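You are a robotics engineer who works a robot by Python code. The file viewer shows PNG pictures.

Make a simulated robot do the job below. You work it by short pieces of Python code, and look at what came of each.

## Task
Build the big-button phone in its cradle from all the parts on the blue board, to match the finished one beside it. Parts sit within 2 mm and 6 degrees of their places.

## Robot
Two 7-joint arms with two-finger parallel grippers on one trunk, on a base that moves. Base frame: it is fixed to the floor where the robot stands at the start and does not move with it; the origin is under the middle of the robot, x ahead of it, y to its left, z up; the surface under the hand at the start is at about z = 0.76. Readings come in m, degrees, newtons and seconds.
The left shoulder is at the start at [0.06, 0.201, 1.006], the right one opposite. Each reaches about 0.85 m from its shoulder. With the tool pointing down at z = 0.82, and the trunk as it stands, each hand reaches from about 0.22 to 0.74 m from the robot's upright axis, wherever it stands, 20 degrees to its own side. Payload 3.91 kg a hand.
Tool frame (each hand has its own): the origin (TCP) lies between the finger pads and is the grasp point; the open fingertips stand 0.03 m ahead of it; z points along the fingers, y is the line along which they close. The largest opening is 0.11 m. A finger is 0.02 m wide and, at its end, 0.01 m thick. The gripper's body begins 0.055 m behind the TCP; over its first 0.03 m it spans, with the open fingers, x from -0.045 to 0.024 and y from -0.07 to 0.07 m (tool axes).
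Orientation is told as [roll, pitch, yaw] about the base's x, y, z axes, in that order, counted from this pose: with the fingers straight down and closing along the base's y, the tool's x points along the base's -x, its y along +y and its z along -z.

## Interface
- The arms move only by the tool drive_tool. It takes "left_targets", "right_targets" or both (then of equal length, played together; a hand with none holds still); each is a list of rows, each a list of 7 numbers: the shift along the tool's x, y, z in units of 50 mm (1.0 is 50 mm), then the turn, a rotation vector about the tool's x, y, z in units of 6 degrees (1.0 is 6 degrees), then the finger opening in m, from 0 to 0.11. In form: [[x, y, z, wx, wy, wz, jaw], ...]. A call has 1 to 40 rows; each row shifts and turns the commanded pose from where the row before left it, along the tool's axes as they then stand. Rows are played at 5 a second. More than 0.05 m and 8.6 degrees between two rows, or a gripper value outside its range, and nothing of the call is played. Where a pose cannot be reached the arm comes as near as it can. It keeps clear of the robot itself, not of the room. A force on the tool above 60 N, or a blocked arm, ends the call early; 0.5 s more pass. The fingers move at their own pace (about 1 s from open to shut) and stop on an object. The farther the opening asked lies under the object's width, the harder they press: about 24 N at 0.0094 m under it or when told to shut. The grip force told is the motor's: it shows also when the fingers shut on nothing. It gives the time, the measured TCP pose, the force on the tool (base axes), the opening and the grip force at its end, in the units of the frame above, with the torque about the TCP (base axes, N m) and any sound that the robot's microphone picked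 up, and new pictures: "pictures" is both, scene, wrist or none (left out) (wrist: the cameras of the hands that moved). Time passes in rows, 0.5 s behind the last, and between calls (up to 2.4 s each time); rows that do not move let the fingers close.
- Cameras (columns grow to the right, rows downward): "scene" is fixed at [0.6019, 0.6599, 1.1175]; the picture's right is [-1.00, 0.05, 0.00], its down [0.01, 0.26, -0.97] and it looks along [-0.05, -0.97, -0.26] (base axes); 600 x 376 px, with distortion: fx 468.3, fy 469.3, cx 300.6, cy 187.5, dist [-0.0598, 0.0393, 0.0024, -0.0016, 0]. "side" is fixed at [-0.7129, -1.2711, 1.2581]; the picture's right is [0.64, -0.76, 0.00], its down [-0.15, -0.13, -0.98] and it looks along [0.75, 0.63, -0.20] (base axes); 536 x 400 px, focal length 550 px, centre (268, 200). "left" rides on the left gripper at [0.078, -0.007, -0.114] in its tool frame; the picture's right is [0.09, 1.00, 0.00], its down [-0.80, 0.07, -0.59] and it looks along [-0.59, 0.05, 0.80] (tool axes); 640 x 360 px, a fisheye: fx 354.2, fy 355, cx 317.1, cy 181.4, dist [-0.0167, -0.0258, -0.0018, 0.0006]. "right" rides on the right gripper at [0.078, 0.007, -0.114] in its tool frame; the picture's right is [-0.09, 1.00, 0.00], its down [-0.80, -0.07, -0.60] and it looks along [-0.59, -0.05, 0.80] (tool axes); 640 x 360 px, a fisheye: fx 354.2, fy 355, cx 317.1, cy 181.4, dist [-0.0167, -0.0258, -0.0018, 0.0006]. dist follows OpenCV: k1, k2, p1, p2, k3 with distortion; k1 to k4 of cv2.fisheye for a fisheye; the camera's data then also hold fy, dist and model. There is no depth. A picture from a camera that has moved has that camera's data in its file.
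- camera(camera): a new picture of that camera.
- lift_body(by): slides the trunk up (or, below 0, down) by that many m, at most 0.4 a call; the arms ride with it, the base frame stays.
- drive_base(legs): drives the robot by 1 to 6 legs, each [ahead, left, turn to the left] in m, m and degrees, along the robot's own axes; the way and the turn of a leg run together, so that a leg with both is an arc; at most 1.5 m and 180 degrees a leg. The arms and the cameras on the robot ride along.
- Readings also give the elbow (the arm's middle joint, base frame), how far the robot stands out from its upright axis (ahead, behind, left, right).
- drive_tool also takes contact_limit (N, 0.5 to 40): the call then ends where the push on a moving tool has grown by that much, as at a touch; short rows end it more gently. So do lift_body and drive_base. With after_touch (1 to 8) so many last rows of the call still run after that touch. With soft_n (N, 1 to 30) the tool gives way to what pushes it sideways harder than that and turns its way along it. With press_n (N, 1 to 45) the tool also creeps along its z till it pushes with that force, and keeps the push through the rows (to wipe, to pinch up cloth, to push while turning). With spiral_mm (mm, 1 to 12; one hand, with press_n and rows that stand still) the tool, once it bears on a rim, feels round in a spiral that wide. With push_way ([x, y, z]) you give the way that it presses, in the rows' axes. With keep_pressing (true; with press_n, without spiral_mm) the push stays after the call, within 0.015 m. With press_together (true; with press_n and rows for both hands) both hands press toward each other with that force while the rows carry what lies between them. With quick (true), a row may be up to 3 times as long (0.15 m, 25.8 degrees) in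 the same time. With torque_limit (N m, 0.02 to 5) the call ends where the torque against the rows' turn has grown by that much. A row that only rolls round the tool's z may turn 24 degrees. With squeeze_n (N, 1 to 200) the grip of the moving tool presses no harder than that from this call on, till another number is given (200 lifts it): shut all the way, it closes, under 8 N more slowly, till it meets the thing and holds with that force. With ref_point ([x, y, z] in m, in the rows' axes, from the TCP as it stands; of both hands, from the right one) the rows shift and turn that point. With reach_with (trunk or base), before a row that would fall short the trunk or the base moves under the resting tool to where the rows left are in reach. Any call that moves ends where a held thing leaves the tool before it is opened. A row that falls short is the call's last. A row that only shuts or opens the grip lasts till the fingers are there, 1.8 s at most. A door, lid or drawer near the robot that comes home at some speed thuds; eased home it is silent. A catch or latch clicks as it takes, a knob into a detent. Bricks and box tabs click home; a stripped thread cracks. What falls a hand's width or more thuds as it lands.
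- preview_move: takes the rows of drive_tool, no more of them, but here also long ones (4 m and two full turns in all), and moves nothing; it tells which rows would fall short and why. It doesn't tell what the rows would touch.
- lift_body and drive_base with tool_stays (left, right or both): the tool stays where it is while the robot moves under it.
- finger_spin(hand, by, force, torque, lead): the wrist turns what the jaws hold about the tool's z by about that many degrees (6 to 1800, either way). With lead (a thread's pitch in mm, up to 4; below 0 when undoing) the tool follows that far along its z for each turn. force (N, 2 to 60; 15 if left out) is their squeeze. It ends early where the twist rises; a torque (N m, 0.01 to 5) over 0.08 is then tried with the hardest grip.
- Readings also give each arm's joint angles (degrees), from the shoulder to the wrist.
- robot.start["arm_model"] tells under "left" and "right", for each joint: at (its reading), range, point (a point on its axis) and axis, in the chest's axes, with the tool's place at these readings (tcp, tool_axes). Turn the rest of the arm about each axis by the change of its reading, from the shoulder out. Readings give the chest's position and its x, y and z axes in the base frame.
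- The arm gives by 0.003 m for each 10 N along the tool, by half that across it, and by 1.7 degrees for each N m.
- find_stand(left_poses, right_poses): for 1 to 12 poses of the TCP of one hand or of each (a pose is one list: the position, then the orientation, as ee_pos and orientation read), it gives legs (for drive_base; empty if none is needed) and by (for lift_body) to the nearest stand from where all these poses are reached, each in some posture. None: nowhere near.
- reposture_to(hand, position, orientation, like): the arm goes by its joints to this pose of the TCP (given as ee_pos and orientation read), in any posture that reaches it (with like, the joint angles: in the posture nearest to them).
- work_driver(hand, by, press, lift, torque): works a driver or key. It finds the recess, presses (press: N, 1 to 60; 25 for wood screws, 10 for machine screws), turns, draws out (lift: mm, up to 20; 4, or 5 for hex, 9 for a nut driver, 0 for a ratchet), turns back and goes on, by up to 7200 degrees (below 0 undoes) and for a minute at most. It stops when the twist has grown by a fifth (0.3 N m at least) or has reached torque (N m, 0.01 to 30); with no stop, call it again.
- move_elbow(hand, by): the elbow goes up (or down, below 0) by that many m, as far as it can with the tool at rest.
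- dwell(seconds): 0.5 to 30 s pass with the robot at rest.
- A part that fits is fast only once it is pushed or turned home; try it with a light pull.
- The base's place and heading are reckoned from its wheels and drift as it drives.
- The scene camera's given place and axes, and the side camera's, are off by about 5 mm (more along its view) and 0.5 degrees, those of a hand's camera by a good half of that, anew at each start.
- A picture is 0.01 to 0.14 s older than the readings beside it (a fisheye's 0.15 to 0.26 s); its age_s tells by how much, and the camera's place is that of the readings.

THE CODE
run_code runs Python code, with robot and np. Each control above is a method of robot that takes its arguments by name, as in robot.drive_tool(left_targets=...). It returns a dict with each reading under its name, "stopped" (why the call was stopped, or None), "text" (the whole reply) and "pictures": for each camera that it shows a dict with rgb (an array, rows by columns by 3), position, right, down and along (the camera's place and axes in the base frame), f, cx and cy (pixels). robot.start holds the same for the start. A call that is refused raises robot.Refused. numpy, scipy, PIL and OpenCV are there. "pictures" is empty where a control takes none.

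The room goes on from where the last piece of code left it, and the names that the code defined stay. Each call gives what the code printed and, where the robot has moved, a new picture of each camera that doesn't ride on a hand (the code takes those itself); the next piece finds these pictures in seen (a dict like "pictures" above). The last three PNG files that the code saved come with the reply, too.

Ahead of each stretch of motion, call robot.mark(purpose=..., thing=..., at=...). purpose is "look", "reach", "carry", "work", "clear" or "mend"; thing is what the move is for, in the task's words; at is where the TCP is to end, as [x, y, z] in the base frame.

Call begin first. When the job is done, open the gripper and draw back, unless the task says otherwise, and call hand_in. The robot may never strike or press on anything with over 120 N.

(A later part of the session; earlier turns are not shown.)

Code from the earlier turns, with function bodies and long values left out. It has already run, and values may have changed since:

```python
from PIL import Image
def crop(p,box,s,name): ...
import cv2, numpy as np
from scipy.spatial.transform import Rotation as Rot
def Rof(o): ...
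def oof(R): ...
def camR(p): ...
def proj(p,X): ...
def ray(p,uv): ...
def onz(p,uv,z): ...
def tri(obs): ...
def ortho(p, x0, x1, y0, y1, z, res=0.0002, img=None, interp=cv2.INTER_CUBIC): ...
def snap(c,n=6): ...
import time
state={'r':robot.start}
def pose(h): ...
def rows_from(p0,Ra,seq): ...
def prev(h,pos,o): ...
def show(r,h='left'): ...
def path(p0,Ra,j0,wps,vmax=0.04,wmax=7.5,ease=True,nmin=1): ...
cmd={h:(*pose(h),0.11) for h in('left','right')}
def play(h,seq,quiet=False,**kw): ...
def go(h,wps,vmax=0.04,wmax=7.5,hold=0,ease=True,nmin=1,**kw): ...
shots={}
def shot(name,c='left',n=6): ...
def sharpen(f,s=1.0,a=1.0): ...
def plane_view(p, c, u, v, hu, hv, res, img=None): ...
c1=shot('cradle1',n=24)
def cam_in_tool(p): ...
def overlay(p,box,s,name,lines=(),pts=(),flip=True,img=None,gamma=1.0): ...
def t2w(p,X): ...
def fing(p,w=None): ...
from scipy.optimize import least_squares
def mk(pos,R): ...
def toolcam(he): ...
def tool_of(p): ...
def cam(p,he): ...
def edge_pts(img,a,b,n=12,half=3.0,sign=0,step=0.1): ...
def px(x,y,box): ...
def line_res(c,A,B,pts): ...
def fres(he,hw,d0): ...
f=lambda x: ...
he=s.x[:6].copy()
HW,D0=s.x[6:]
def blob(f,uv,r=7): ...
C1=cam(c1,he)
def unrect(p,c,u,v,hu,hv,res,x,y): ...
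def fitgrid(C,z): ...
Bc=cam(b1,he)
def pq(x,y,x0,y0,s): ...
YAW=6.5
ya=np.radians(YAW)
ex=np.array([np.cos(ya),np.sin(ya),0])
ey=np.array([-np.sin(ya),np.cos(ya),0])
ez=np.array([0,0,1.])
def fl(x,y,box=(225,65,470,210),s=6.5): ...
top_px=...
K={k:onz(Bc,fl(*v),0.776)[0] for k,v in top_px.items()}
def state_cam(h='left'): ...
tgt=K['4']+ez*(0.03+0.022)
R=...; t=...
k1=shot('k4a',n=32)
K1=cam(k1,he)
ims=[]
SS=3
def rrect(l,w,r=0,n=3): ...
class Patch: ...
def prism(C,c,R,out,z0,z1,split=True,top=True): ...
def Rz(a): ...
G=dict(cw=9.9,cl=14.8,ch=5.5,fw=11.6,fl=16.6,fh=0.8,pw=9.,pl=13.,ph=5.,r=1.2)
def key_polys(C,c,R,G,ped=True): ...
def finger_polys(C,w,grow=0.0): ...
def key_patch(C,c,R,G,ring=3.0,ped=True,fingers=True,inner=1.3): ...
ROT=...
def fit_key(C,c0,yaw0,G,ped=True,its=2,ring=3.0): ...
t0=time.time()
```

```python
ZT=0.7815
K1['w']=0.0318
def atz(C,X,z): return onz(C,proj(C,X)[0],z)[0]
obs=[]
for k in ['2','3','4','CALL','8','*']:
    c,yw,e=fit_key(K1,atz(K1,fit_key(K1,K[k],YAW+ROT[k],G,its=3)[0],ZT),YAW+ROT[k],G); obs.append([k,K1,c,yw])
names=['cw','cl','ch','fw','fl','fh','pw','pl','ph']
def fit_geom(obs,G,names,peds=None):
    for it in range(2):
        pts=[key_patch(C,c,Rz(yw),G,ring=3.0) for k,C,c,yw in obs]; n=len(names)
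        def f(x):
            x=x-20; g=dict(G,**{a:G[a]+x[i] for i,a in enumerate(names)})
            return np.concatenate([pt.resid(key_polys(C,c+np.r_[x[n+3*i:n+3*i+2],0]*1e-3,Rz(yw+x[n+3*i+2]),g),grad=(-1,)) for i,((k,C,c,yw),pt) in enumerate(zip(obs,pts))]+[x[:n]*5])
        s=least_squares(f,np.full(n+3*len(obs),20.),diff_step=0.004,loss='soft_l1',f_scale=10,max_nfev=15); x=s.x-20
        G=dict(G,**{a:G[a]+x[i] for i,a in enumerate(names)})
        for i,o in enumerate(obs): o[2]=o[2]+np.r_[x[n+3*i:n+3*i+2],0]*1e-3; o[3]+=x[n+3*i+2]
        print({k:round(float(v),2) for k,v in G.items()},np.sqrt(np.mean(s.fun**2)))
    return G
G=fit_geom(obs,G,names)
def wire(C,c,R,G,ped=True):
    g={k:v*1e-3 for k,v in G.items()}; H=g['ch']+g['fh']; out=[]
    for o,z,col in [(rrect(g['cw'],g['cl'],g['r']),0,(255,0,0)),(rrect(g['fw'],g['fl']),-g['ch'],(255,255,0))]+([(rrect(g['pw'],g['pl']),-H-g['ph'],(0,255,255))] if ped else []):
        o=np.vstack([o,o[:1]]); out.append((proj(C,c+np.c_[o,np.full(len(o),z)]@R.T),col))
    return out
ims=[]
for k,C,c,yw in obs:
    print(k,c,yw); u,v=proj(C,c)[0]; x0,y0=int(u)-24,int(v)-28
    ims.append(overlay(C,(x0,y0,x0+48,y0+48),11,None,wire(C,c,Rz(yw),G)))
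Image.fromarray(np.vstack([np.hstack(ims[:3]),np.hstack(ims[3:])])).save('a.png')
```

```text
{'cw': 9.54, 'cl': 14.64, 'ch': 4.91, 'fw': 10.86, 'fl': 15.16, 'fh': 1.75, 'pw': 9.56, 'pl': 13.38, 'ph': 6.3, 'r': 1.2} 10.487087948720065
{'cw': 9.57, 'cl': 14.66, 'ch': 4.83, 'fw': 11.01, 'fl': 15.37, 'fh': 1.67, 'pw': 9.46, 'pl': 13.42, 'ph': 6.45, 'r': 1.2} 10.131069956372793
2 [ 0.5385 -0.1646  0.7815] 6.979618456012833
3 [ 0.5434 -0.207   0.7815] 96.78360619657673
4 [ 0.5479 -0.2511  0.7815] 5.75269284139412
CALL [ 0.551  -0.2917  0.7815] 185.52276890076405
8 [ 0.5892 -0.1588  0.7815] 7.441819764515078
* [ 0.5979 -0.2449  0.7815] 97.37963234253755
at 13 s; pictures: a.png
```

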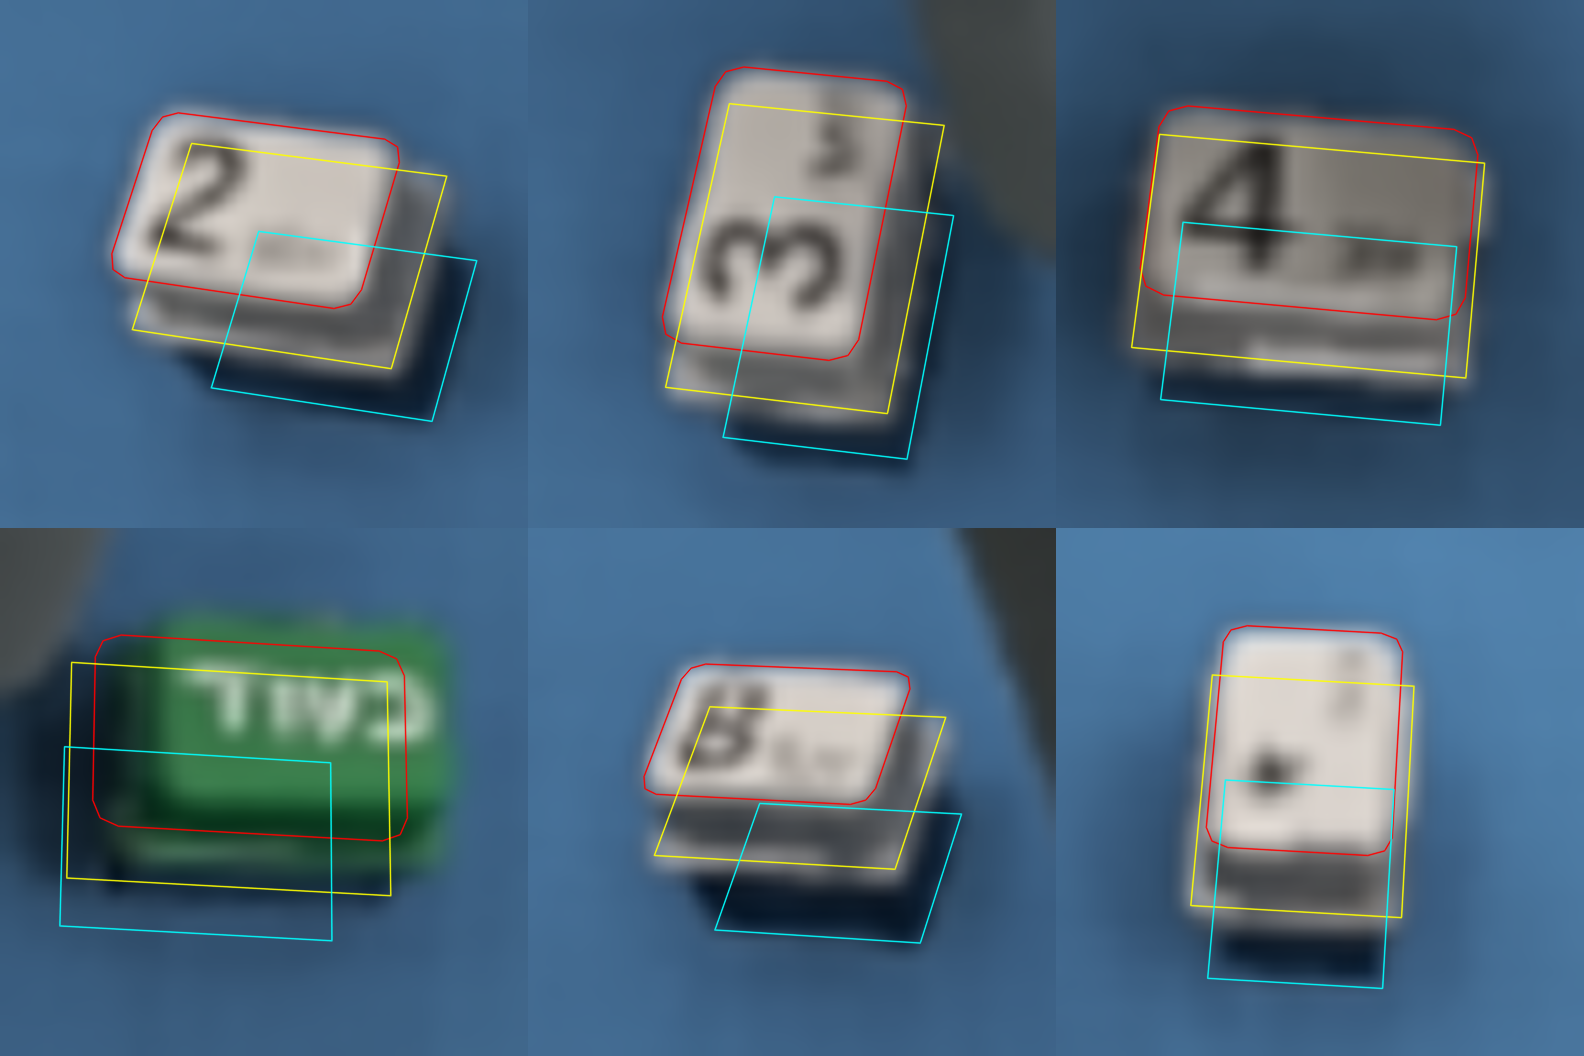

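```python
SIG=[0.68]; GAM=[1.0]
def _down(s,a,sig=None):
    sig=SIG[0] if sig is None else sig
    return cv2.resize(cv2.GaussianBlur(a.astype(np.float32),(0,0),sig*SS*0.9),(s.w,s.h),interpolation=cv2.INTER_AREA)
Patch.down=_down
def fit_key(C,c0,yaw0,G,ped=True,search=2.5,ring=3.0,fixyaw=False):
    x=np.array([0,0,0.])
    if search:
        pt=key_patch(C,c0,Rz(yaw0),G,ring=ring+search*2.2,ped=ped); best=None
        # no label mask bias: labels weigh little under a robust cost
        for a in np.arange(-search,search+.01,0.83):
            for b in np.arange(-search,search+.01,0.83):
                r=pt.resid(key_polys(C,c0+np.r_[a,b,0]*1e-3,Rz(yaw0),G,ped)); e=np.sqrt(1+(r/10)**2).mean()
                if best is None or e<best[0]: best=(e,a,b)
        x[:2]=best[1:]
    for it in range(2):
        pt=key_patch(C,c0+np.r_[x[:2],0]*1e-3,Rz(yaw0+x[2]),G,ring=ring,ped=ped)
        f=lambda x:np.r_[pt.resid(key_polys(C,c0+np.r_[x[:2],0]*1e-3,Rz(yaw0+x[2]),G,ped),grad=(-1,)),x[2]*(1e3 if fixyaw else 0)]
        s=least_squares(lambda y:f(y-10),x+10,diff_step=[.006,.006,.03],loss='soft_l1',f_scale=10,max_nfev=25); x=s.x-10
    return c0+np.r_[x[:2],0]*1e-3,yaw0+x[2],float(np.sqrt(np.mean(s.fun**2)))
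G.update(fw=11.3,fl=16.0,fh=1.0,ch=5.2)
o=obs[3]; o[2],o[3],e=fit_key(K1,o[2]-ey*0.0028+ex*0.001,YAW+180,G); print(o[2],o[3],e)
for sg in(0.55,0.68,0.8,0.95):
    SIG[0]=sg; print(sg,[round(fit_key(C,c,yw,G,search=0)[2],2) for k,C,c,yw in obs])
```

```text
[ 0.5511 -0.2918  0.7815] 186.02216797743768 15.660520066195959
0.55 [9.35, 12.44, 12.0, 15.85, 8.42, 9.52]
0.68 [8.8, 12.09, 11.79, 15.69, 7.79, 8.98]
0.8 [8.4, 11.8, 11.56, 15.53, 7.35, 8.64]
0.95 [8.02, 11.52, 11.31, 15.32, 7.02, 8.5]
at 13 s; pictures: none, as the robot has not moved
```

```python
SIG[0]=0.9
def key_patch(C,c,R,G,ring=3.0,ped=True,fingers=True,name=''):
    P=key_polys(C,c,R,G,ped); allp=np.vstack(P); ctr=(allp.min(0)+allp.max(0))/2; hw=(allp.max(0)-allp.min(0))/2+ring+2
    pt=Patch(C,ctr,int(hw[0])+1,int(hw[1])+1)
    m=pt.down(pt.cov(allp,ring),0.1)>0.5
    top=proj(C,c+np.c_[rrect(G['cw']*1e-3-0.002,G['cl']*1e-3-0.002),np.zeros(4)]@R.T)
    ins=pt.down(pt.cov(top,-0.2),0.1)>0.5
    med=np.median(pt.img[ins],0) if ins.any() else np.ones(3)
    if (med.max()-med.min())/med.max()>0.25:   # coloured key: mask the white letters by colour
        ch=np.argmin(med) if med.argmax()!=2 else 0
        near=pt.down(pt.cov(top,3),0.1)>0.5
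        v=pt.img.min(2); base=np.percentile(v[ins],20)
        lab=(v>max(base+30,np.percentile(v[~near&m],60)+12))&near
        lab=cv2.dilate(lab.astype(np.uint8),np.ones((3,3),np.uint8))>0
    else: lab=ins
    m&=~lab
    if fingers:
        for f_ in finger_polys(C,C['w']): m&=pt.down(pt.cov(f_,2.0),0.1)<0.5
    pt.mask=m*1.0; return pt
o=obs[3]; o[2],o[3],e=fit_key(K1,o[2]-ey*0.002,YAW+180,G); print(o[2],o[3],e)
G=fit_geom(obs,G,names+['r'])
ims=[]
for k,C,c,yw in obs:
    u,v=proj(C,c)[0]; x0,y0=int(u)-24,int(v)-28
    ims.append(overlay(C,(x0,y0,x0+48,y0+48),11,None,wire(C,c,Rz(yw),G)))
Image.fromarray(np.vstack([np.hstack(ims[:3]),np.hstack(ims[3:])])).save('a.png')
ob1={}
for k in K:
    if k=='1': continue
    ob1[k]=fit_key(Bc,atz(Bc,K[k],ZT),YAW+ROT[k],G,search=0.9)
for k,C,c,yw in obs: print(k,(c-ob1[k][0])*1000,yw,ob1[k][1:])
for k in ob1: print(k,round(ob1[k][0]@ex*1000,1),round(ob1[k][0]@ey*1000,1),round(ob1[k][1]-YAW-ROT[k],1),round(ob1[k][2],1))
```

```text
[ 0.5529 -0.2937  0.7815] 186.87587344329464 10.665812525781082
{'cw': 9.56, 'cl': 14.68, 'ch': 5.01, 'fw': 10.69, 'fl': 15.09, 'fh': 1.53, 'pw': 9.41, 'pl': 13.71, 'ph': 6.2, 'r': 1.47} 9.512558572758634
{'cw': 9.56, 'cl': 14.65, 'ch': 5.01, 'fw': 10.61, 'fl': 14.99, 'fh': 1.64, 'pw': 9.42, 'pl': 13.64, 'ph': 6.09, 'r': 1.43} 9.581306563308141
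2 [-0.4976  1.8369  0.    ] 6.919060484903824 (np.float64(7.0478459294998785), 7.8907229691785545)
3 [-0.5894  1.9767  0.    ] 96.49671967055079 (np.float64(96.81972702355272), 11.669498695548526)
4 [-0.516   1.9724  0.    ] 5.934924684605152 (np.float64(5.234818221311297), 8.725090184142248)
CALL [-0.832   2.3488  0.    ] 186.882774833672 (np.float64(187.33050813416676), 6.5899256108143245)
8 [-0.6732  1.6253  0.    ] 7.336221424655566 (np.float64(7.896348259307061), 7.597421983741595)
* [-0.9172  2.1631  0.    ] 97.1547930541089 (np.float64(97.10767536826168), 9.146733762449033)
# 619.0 -182.6 1.2 6.8
MENU 618.7 -226.3 -2.9 5.0
END 619.6 -269.9 0.2 5.4
7 619.5 -313.6 0.8 9.3
9 619.6 -357.8 0.2 9.8
8 567.9 -226.2 1.4 7.6
5 568.7 -270.6 0.9 11.1
* 567.0 -313.2 0.6 9.1
0 567.9 -357.0 1.0 8.1
6 516.3 -182.6 -1.7 9.0
2 516.7 -226.4 0.5 7.9
3 516.8 -269.2 0.3 11.7
4 516.3 -313.6 -1.3 8.7
CALL 516.6 -357.0 0.8 6.6
at 13 s; pictures: a.png
```

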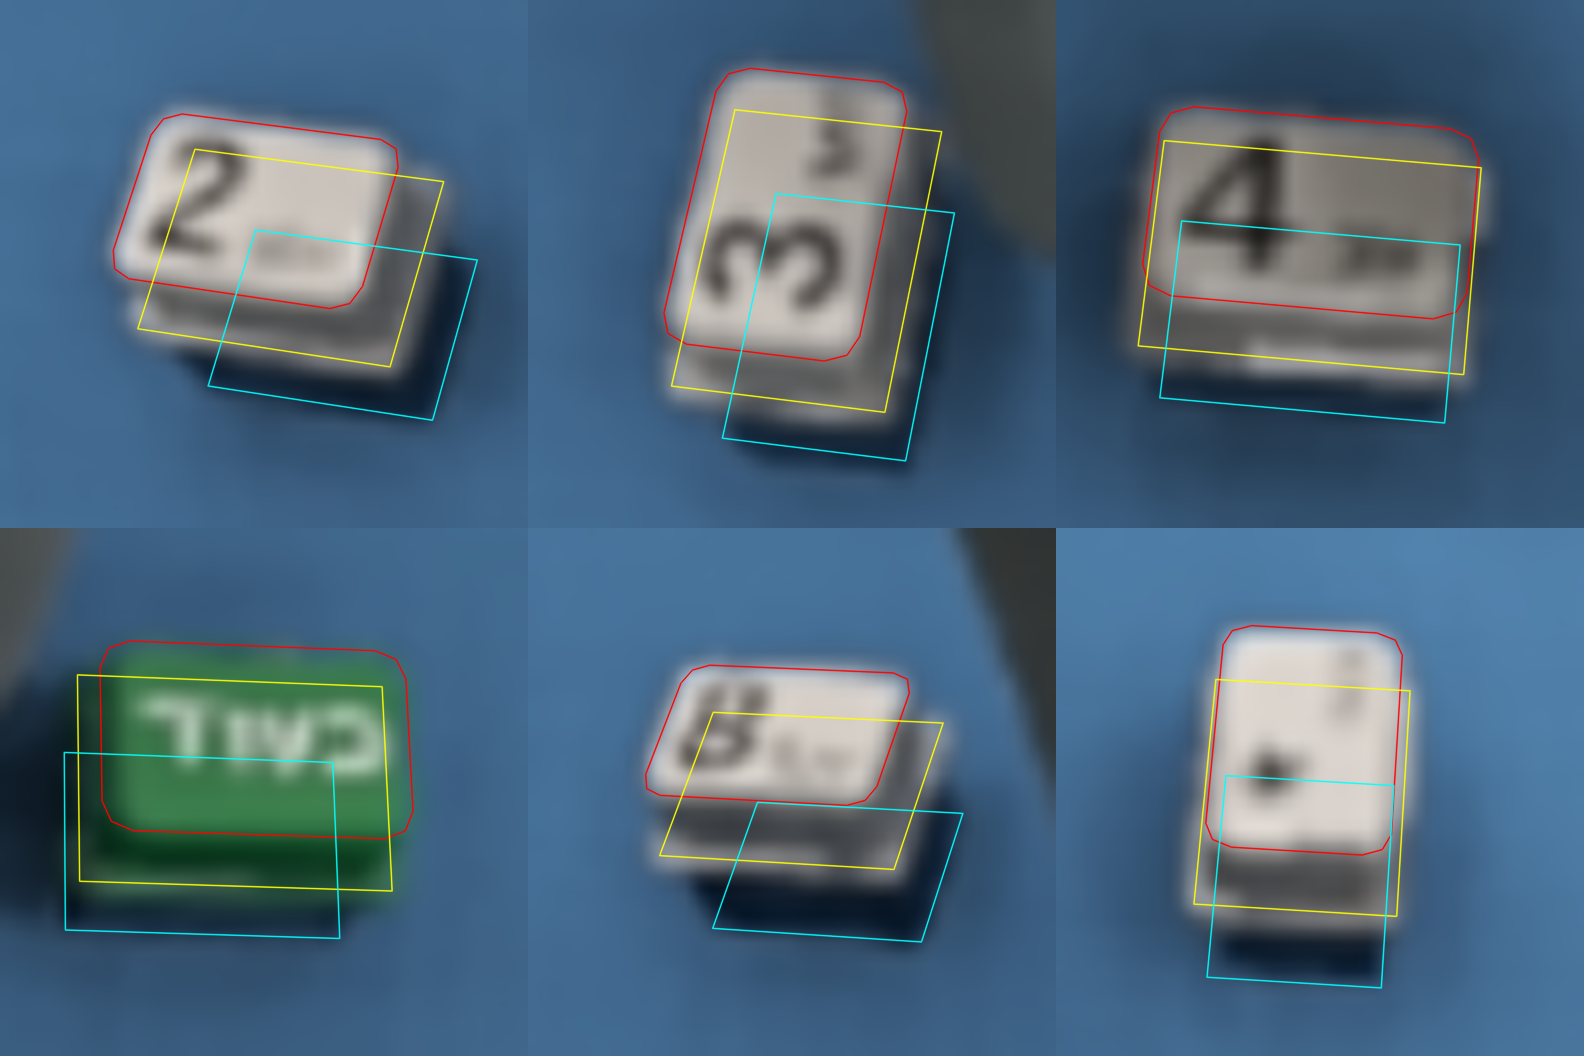

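```python
ZT=0.778
def rel(dp,jaw=None,R=None,**kw):
    p,Q,j=cmd['left']; return go('left',[(p+np.array(dp),Q if R is None else R,j if jaw is None else jaw)],**kw)
c4=atz(K1,obs[2][2],ZT); tip=t2w(K1,[0,0,.03])[0]; d=c4-ez*0.0028-tip; print(d*1000)
rel(d,0.022,R=Rof([0,0,6.0]),vmax=0.012,hold=1)
k2=shot('k4b',n=16); K2=cam(k2,he); print('tool by camera',K2['tcp'][0],oof(K2['tcp'][1]),'moved',(K2['tcp'][0]-K1['tcp'][0])*1000)
Image.fromarray(overlay(k2,(230,80,410,200),8,None,gamma=0.8)).save('a.png')
for k,C,c,yw in obs:
    a=atz(K1,c,ZT); 
    try:
        b=fit_key(K2,a,yw,G,search=1.7); print(k,(b[0]-a)*1000,yw,b[1:])
    except Exception as e: print(k,e)
```

```text
[  0.7727  -0.5332 -24.7439]
t 14.6 stop None pos [0.5505, -0.2521, 0.8024] ori [0.2, 0.2, 6.0] F [-0.6, 0.5, 0.6] w 0.0218 g 0.1 q [-7.5, 47.3, -10.3, 90.1, -17.9, 44.7, 19.6]
    ["left joints allow a turn about the tool's z of: [220.0, -210.0]"]
    err mm [-1.4  1.  -0.9] deg [ 0.18  0.22 -0.  ]
tool by camera [ 0.5514 -0.252   0.8029] [0.0006 0.1763 5.8034] moved [  2.6494  -1.6741 -27.0839]
2 [ 0.3066 -1.9544  0.    ] 6.919060484903824 (np.float64(6.676192487955545), 9.101588580890725)
3 [ 0.2702 -1.3751  0.    ] 96.49671967055079 (np.float64(97.35547541897034), 11.36320478641341)
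4 [ 0.4913 -1.1214  0.    ] 5.934924684605152 (np.float64(5.036024670134212), 12.684624601271484)
CALL [ 0.1667 -0.7905  0.    ] 186.882774833672 (np.float64(186.60439296177523), 10.602481360701104)
8 [-0.199  -1.9617  0.    ] 7.336221424655566 (np.float64(7.432020288153726), 15.22606852760512)
* [ 0.0197 -0.8573  0.    ] 97.1547930541089 (np.float64(97.21883372390239), 17.86202206382772)
at 15 s; pictures: scene, side, a.png
```

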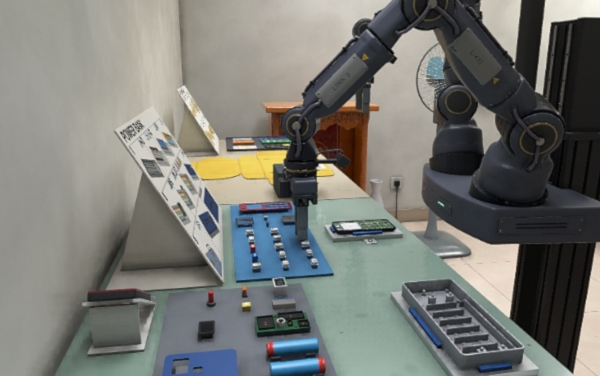

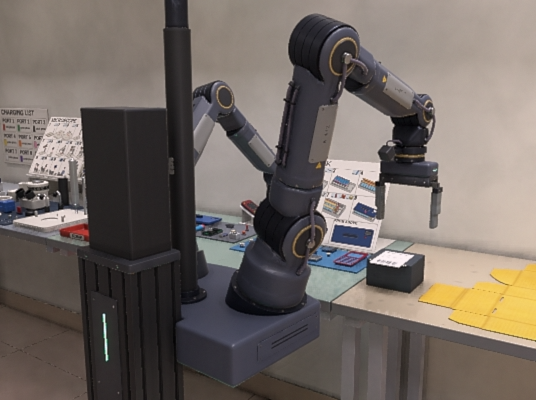

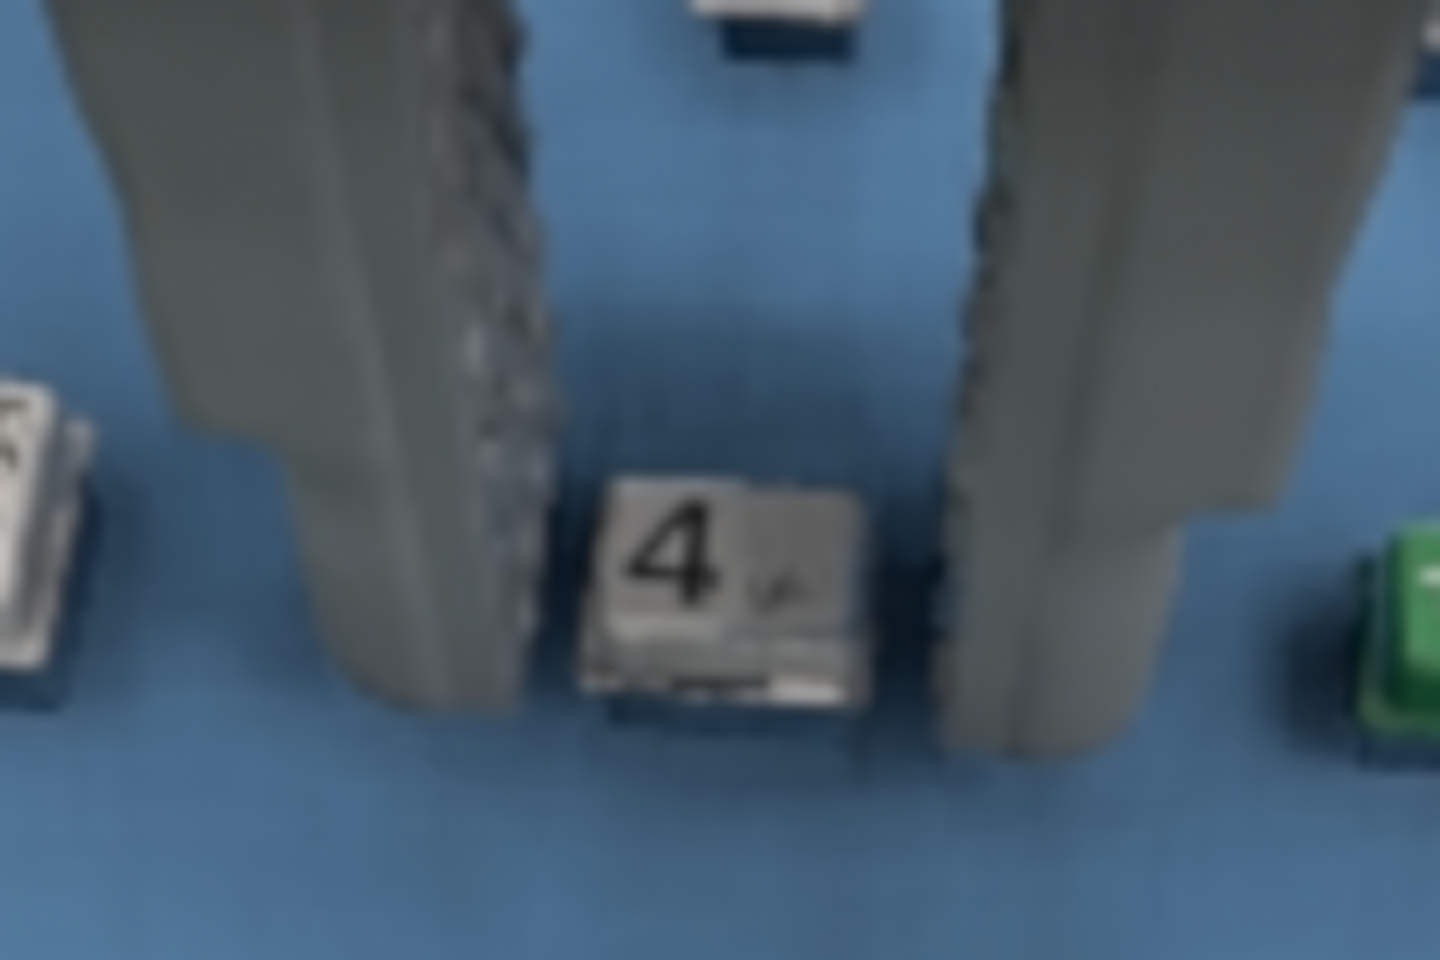

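```python
co,res_=fitgrid(C1,0.7789); print(co,np.linalg.norm(co[1:],axis=1))
ZP=0.7789; PC=np.r_[co[0],ZP]; PX,PY=0.0125,0.0175
def pocket(i,j): return PC+ex*PX*(2-i)+ey*PY*(1-j)
CELL={'CALL':(0,0),'MENU':(0,1),'END':(0,2),'1':(1,0),'2':(1,1),'3':(1,2),'4':(2,0),'5':(2,1),'6':(2,2),'7':(3,0),'8':(3,1),'9':(3,2),'*':(4,0),'0':(4,1),'#':(4,2)}
p,Q,j=cmd['left']
play('left',[(p+ez*0.0008,Q,0.019),(p+ez*0.0008,Q,0.0)],squeeze_n=8)
k3=shot('k4c',n=16)
Image.fromarray(overlay(k3,(230,80,410,200),8,None,gamma=0.8)).save('a.png')
```

```text
[[ 0.3847 -0.3065]
 [ 0.0124  0.0014]
 [-0.002   0.0174]] [0.0125 0.0175]
t 15.8 stop None pos [0.5498, -0.2531, 0.8049] ori [0.2, 0.3, 6.0] F [-0.4, -0.3, 0.0] w 0.0137 g 7.6 q [-7.7, 47.2, -10.4, 90.1, -17.9, 45.0, 19.7]
    ["left joints allow a turn about the tool's z of: [220.0, -210.0]"]
    err mm [-2.1  0.   0.8] deg [ 0.17  0.32 -0.  ]
at 16 s; pictures: scene, side, a.png
```

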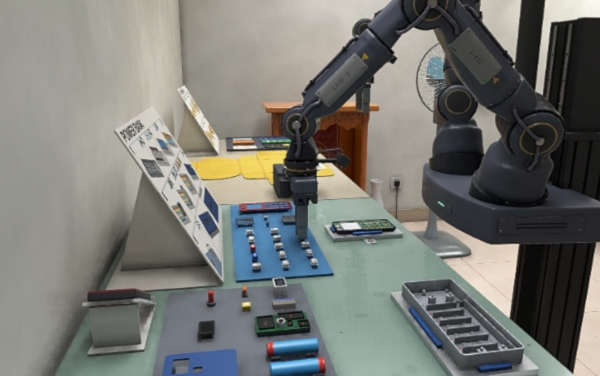

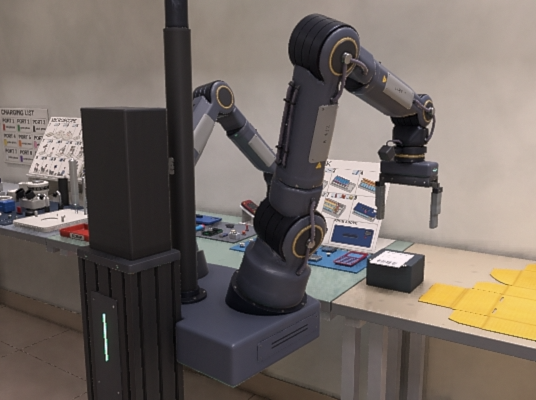

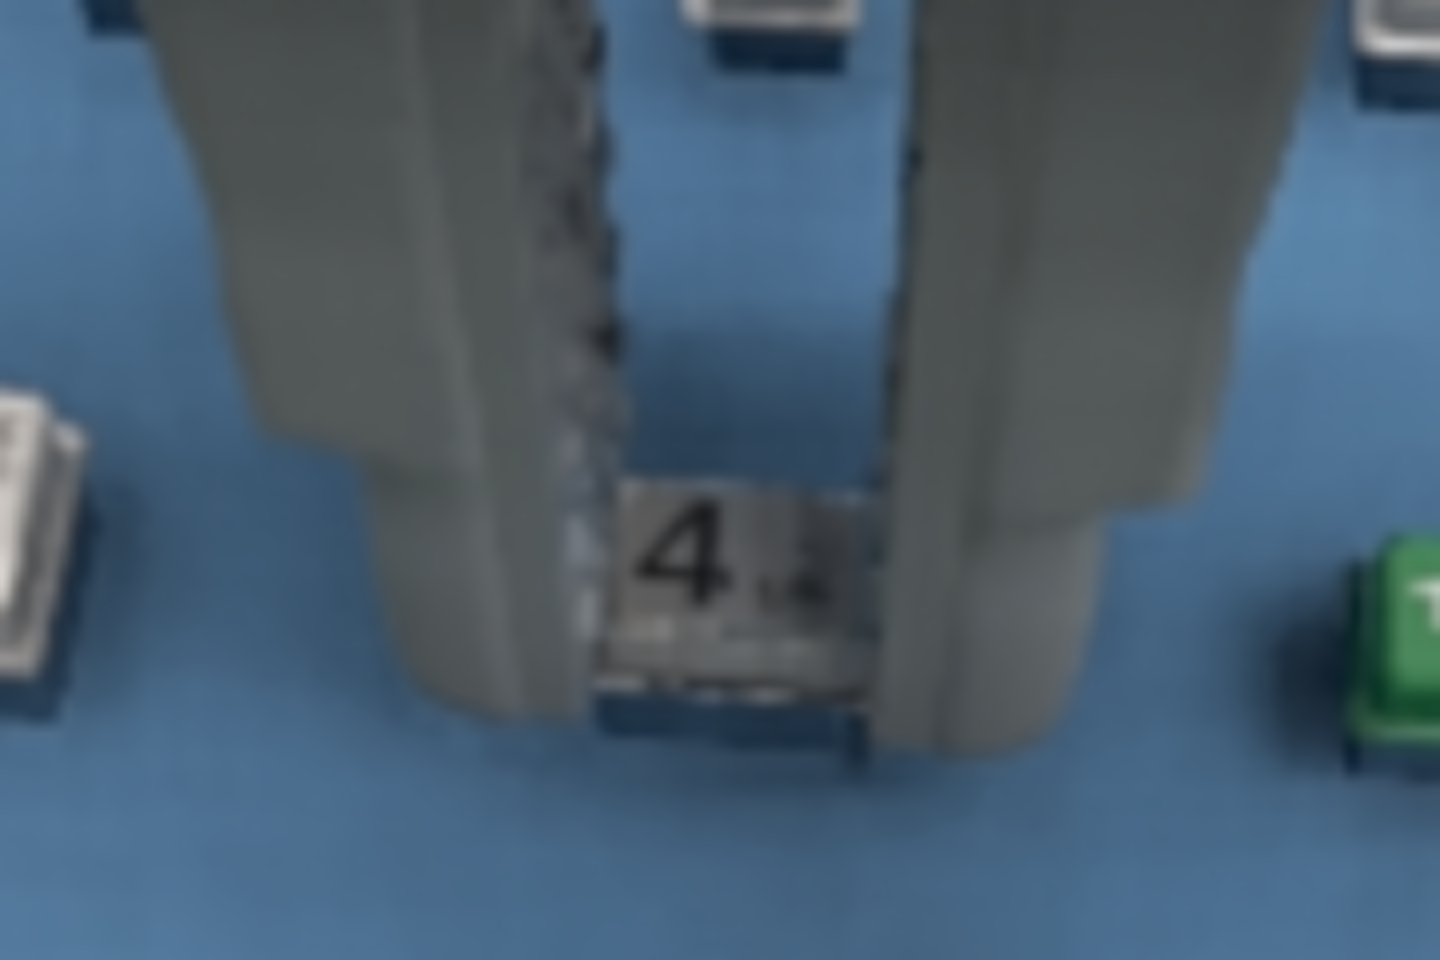

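```python
def carry(tgt,R,jaw,up=0.022,**kw):
    p,Q,j=cmd['left']; tgt=np.array(tgt); zt=max(p[2],tgt[2])+up
    d=tgt-p; d[2]=0; rv=Rot.from_matrix(R@Q.T).as_rotvec() if 'rv' not in kw else kw.pop('rv')
    W=[]
    for f,z,fr in [(0.0,p[2]+0.6*(zt-p[2]),0),(0.25,zt,0.25),(0.5,zt+0.004,0.52),(0.78,zt,0.8),(0.985,tgt[2]+0.5*(zt-tgt[2]),1),(1,tgt[2],1)]:
        q=p+d*f; q[2]=z; W.append((q,Rot.from_rotvec(rv*fr).as_matrix()@Q,j if f==0 else jaw))
    return go('left',W,**kw)
robot.mark(purpose='carry',thing='key 4',at=list(pocket(2,0)+ez*0.033))
carry(pocket(2,0)+ez*0.040,Rof([0,0,YAW]),0.0,vmax=0.03,hold=1)
h1=shot('h4a',n=16); H1=cam(h1,he); print(H1['tcp'][0],oof(H1['tcp'][1]))
Image.fromarray(overlay(h1,(160,0,480,230),5,None,gamma=0.8)).save('a.png')
```

```text
t 18.0 stop None pos [0.382, -0.2884, 0.8192] ori [0.1, 0.2, 6.4] F [1.3, -0.2, 0.0] w 0.0137 g 7.3 q [-22.7, 31.5, -16.3, 126.2, -24.4, 28.6, 37.1]
    ["left joints allow a turn about the tool's z of: [240.0, -220.0]"]
    err mm [-0.7  0.7  0.3] deg [ 0.08  0.21 -0.1 ]
[ 0.383  -0.2904  0.8198] [0.0998 0.0471 6.3459]
at 18 s; pictures: scene, side, a.png
```

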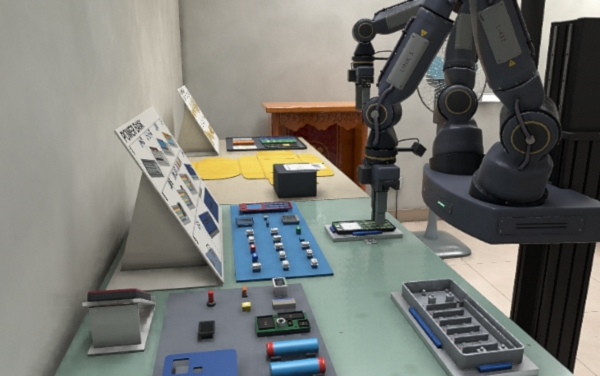

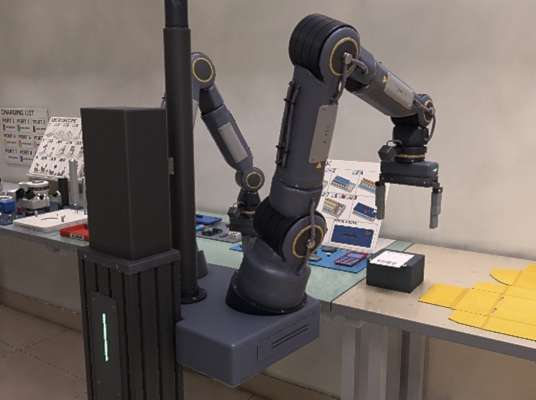

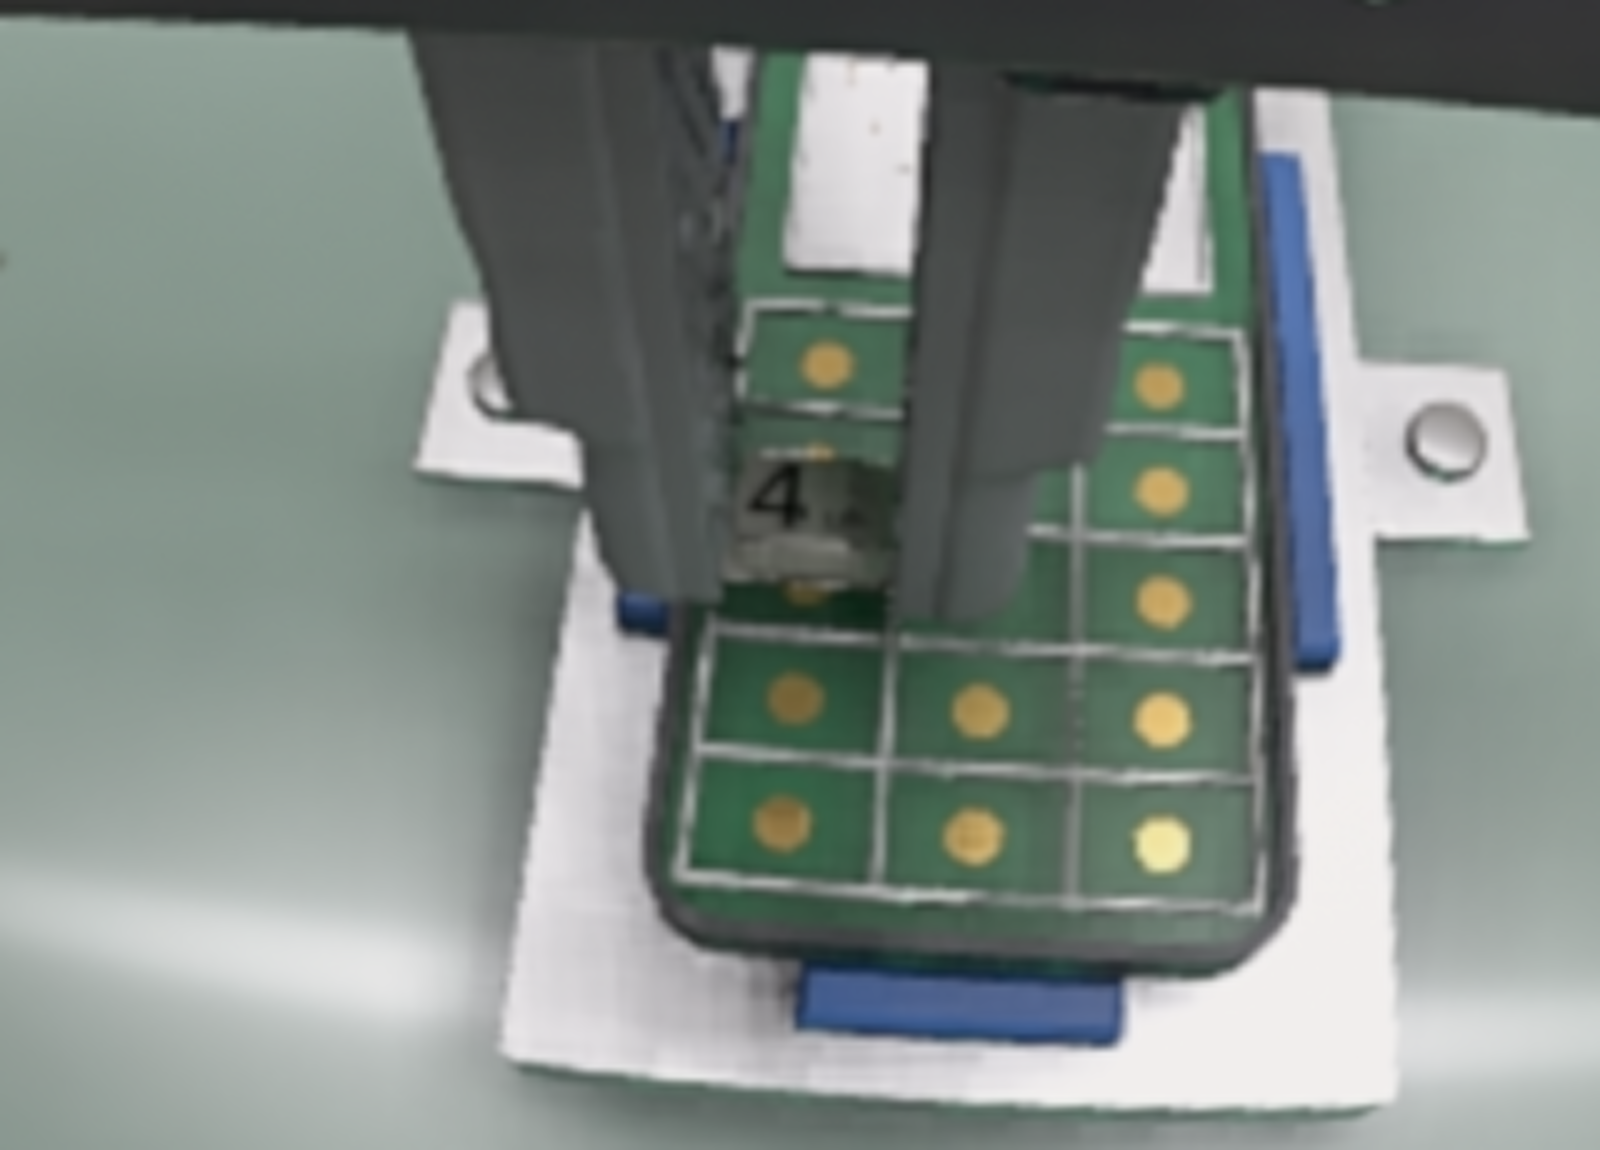

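```python
def camfrom(p,t,Rt):
    c=toolcam(he); q=dict(p); q.update(mk(t+Rt@c['position'],Rt@camR(c))); q['tcp']=(t,Rt); return q
def occl_mask(C,extra=()):
    m=np.zeros((360,640),np.uint8)
    for f_ in list(finger_polys(C,C['w']))+list(extra): cv2.fillConvexPoly(m,cv2.convexHull(np.round(f_).astype(np.int32)),1)
    cv2.fillPoly(m,[np.array([[60,192],[100,196],[320,211],[545,224],[640,224],[640,360],[30,360],[30,240]])],1)
    return m
placed={}
def placed_polys(C): return [np.vstack(key_polys(C,pocket(*CELL[k])+ez*0.0066,Rz(YAW),G,False)) for k in placed]
def held_poly(C,hx=0.009,hy=0.009,z0=0.025,z1=0.036):
    return proj(C,t2w(C,[[x,y,z] for x in(-hx,hx) for y in(-hy,hy) for z in(z0,z1)]))
def find_domes(C,held=True):
    m=cv2.dilate(occl_mask(C,placed_polys(C)+([held_poly(C)] if held else [])),np.ones((3,3),np.uint8)); out={}
    for i in range(5):
        for j in range(3):
            uv=proj(C,pocket(i,j))[0]; r=0.0026/np.linalg.norm(pocket(i,j)-C['position'])*354; u,v=int(round(uv[0])),int(round(uv[1])); R_=int(r+2.5)
            if u<12 or v<12 or u>627 or v>347 or m[v-R_:v+R_+1,u-R_:u+R_+1].mean()>0.04: continue
            b=blob(C['f32'],uv,r=int(round(r+3)))
            if b is not None and 0.6<b[2]/(np.pi*r*r)<1.4: out[i,j]=b
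    return out
def prior(p):
    t1,R1=tool_of(p); t2,R2=p['tcp0'] if 'tcp0' in p else p['tcp']
    return (t1+t2)/2, Rot.from_matrix(np.array([R1,R2])).mean().as_matrix()
def loc_domes(p,held=True,srot=0.12):
    t0,Rp=prior(p); x=np.zeros(6)
    P=lambda x:camfrom(p,t0+x[:3]*1e-3,Rot.from_rotvec(x[3:],degrees=True).as_matrix()@Rp)
    for it in range(2):
        D=find_domes(P(x),held); X=np.array([pocket(*k) for k in D]); U=np.array([D[k][:2] for k in D])
        s=least_squares(lambda x:np.r_[((proj(P(x),X)-U)/0.1).ravel(),x[:3]/3,x[3:]/srot],x); x=s.x
    C=P(x); C['domes']=D; cov=np.linalg.inv(s.jac.T@s.jac)
    print('domes',len(D),'rms px',(s.fun[:-6].std()*0.1).round(3),'x',x.round(2),'sd',np.sqrt(np.diag(cov)).round(2))
    return C
C1=loc_domes(c1,False); H1=loc_domes(h1); print(H1['tcp'][0],oof(H1['tcp'][1]),cmd['left'][0]); print(C1['tcp'][0],oof(C1['tcp'][1]))
def ph(X): return np.array([(np.array(X)-PC)@a for a in(ex,ey,ez)])*1000
print('tips in phone frame',ph(t2w(H1,[0,0,.03])[0]))
box=(285,95,355,150)
ims=[overlay(q,box,10,None,img=np.clip(q['f32']*g,0,255)) for q,g in[(k2,1.4),(k3,1.7),(h1,2.2)]]
Image.fromarray(np.hstack(ims)).save('a.png')
```

```text
domes 15 rms px 0.082 x [ 0.26 -0.23 -0.05  0.01 -0.06 -0.02] sd [0.13 0.14 0.13 0.11 0.1  0.04]
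domes 7 rms px 0.088 x [ 0.85 -0.53  3.11  0.08  0.02 -0.16] sd [0.1  0.08 0.18 0.11 0.11 0.06]
[ 0.3833 -0.2899  0.8226] [0.1844 0.1387 6.2107] [ 0.3827 -0.2891  0.8189]
[ 0.4004 -0.2985  0.854 ] [0.033  0.1786 6.3712]
tips in phone frame [ 0.4935 16.7289 13.7323]
at 18 s; pictures: none, as the robot has not moved
```

```python
r=robot.camera(camera='left'); print(r.keys(), r['text']); print({k:v for k,v in r['pictures']['left'].items() if k!='rgb'})
h2=shot('h4a2',n=16); print(np.abs(h2['f32']-h1['f32']).mean(), h1['position'],h2['position'])
H2=loc_domes(h2)
Image.fromarray(overlay(h2,(200,20,400,180),7,None,pts=[(np.array([v[:2] for v in H2['domes'].values()]),(255,0,0)),(proj(H2,[pocket(i,j) for i in range(5) for j in range(3)]),(0,255,255))])).save('b.png')
ims=[overlay(q,box,10,None,img=np.clip(q['f32']*g,0,255)) for q,g in[(k2,1.4),(k3,1.7),(h2,2.2)]]
Image.fromarray(np.hstack(ims)).save('a.png')
```

```text
dict_keys(['stopped', 'text', 'taken', 'pictures']) taken
{'position': array([ 0.3061, -0.3058,  0.9335]), 'right': array([-0.1982,  0.9802,  0.0018]), 'down': array([0.7892, 0.1584, 0.5934]), 'along': array([ 0.5813,  0.119 , -0.8049]), 'f': 354.2, 'cx': 317.1, 'cy': 181.4, 'fy': 355.0, 'dist': array([-0.0167, -0.0258, -0.0018,  0.0006]), 'model': 'fisheye', 'age_s': 0.22}
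1.1303842 [ 0.3061 -0.3058  0.9335] [ 0.3061 -0.3058  0.9335]
domes 7 rms px 0.087 x [ 0.85 -0.53  3.11  0.08  0.02 -0.16] sd [0.1  0.08 0.18 0.11 0.11 0.06]
at 18 s; pictures: b.png
```

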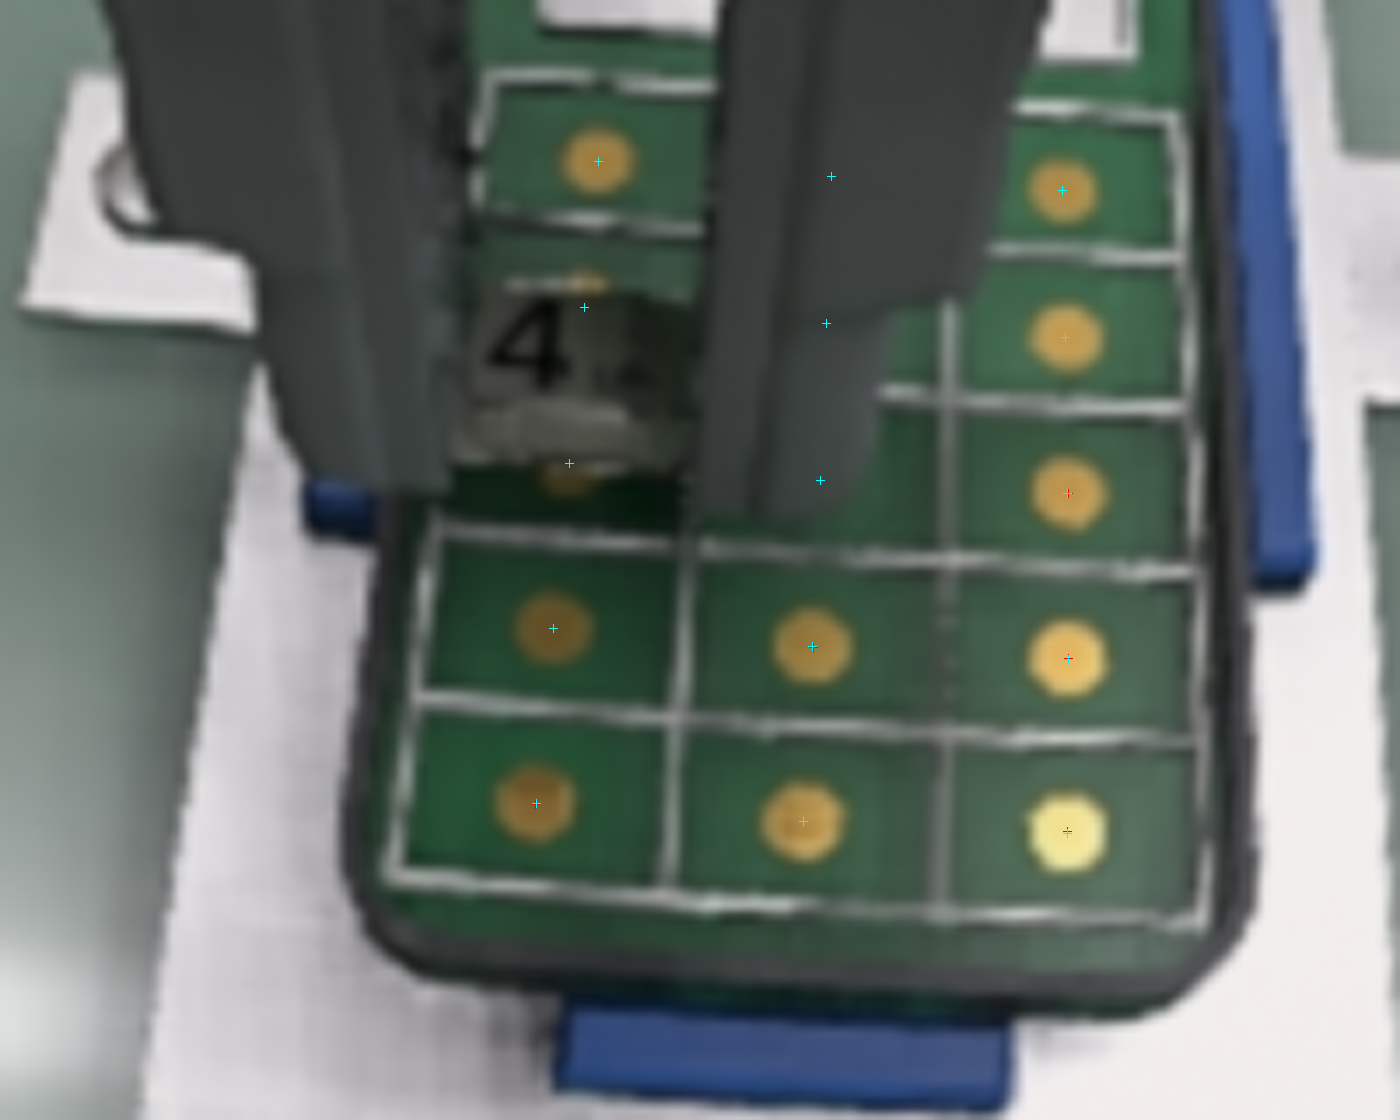

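```python
def dwell(s=0.5):
    r=robot.dwell(seconds=s); state['r']=r; show(r); return r
dwell()
h3=shot('h4a3',n=16); print(np.abs(h3['f32']-h1['f32']).mean(), h3['position'])
H3=loc_domes(h3); print(H3['tcp'][0],oof(H3['tcp'][1]),cmd['left'][0],ph(t2w(H3,[0,0,.03])[0]))
ims=[overlay(q,box,10,None,img=np.clip(q['f32']*g,0,255)) for q,g in[(k2,1.4),(k3,1.7),(h3,2.2)]]
Image.fromarray(np.hstack(ims)).save('c.png')
```

```text
t 18.5 stop None pos [0.382, -0.2883, 0.8193] ori [0.1, 0.2, 6.4] F [-0.2, 0.1, -0.1] w 0.0137 g 7.6 q [-22.6, 31.5, -16.3, 126.2, -24.4, 28.7, 37.1]
4.1261706 [ 0.3062 -0.3057  0.9336]
domes 8 rms px 0.111 x [ 0.17 -0.39  0.64  0.06  0.03 -0.11] sd [0.08 0.08 0.14 0.1  0.1  0.05]
[ 0.3827 -0.2897  0.8202] [0.164  0.1609 6.2739] [ 0.3827 -0.2891  0.8189] [-0.1392 17.0386 11.3499]
at 19 s; pictures: scene, side
```

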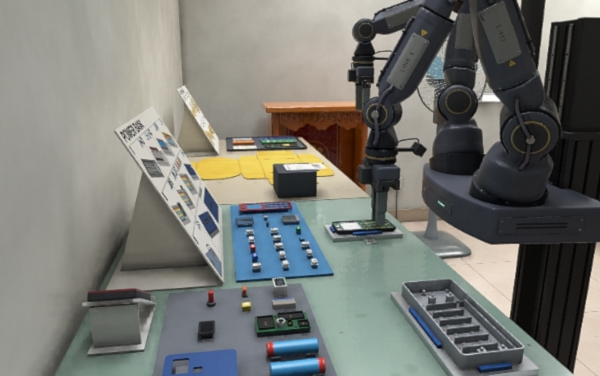

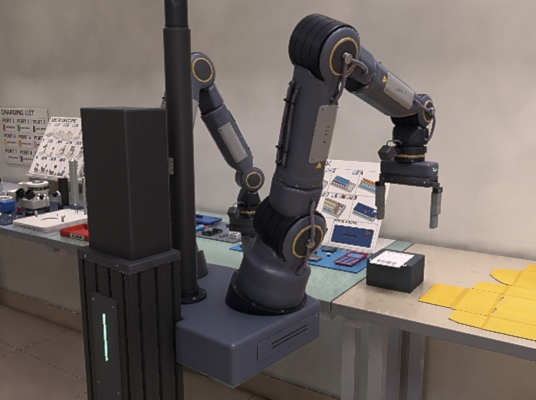

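```python
h3=shot('h4a3',n=32); H3=loc_domes(h3)
box=(280,95,360,160)
ims=[overlay(q,box,10,None,img=np.clip(q['f32']*g,0,255),flip=False) for q,g in[(k3,1.7),(h3,2.2)]]
ims2=[overlay(q,box,10,None,img=np.clip(q['f32']*g,0,255),flip=False,lines=[(proj(Cq,t2w(Cq,np.array([[HW/1e3,y,0.0],[HW/1e3,y,.03],[-HW/1e3,y,.03],[-HW/1e3,y,0.0]]))),(255,0,0)) for y in(-0.00685-D0/1e3,0.00685+D0/1e3)]) for q,g,Cq in[(k3,1.7,cam(k3,he)),(h3,2.2,H3)]]
Image.fromarray(np.vstack([np.hstack(ims),np.hstack(ims2)])).save('c.png')
```

```text
domes 8 rms px 0.111 x [ 0.17 -0.39  0.64  0.06  0.03 -0.1 ] sd [0.08 0.08 0.14 0.1  0.1  0.05]
at 19 s; pictures: c.png
```

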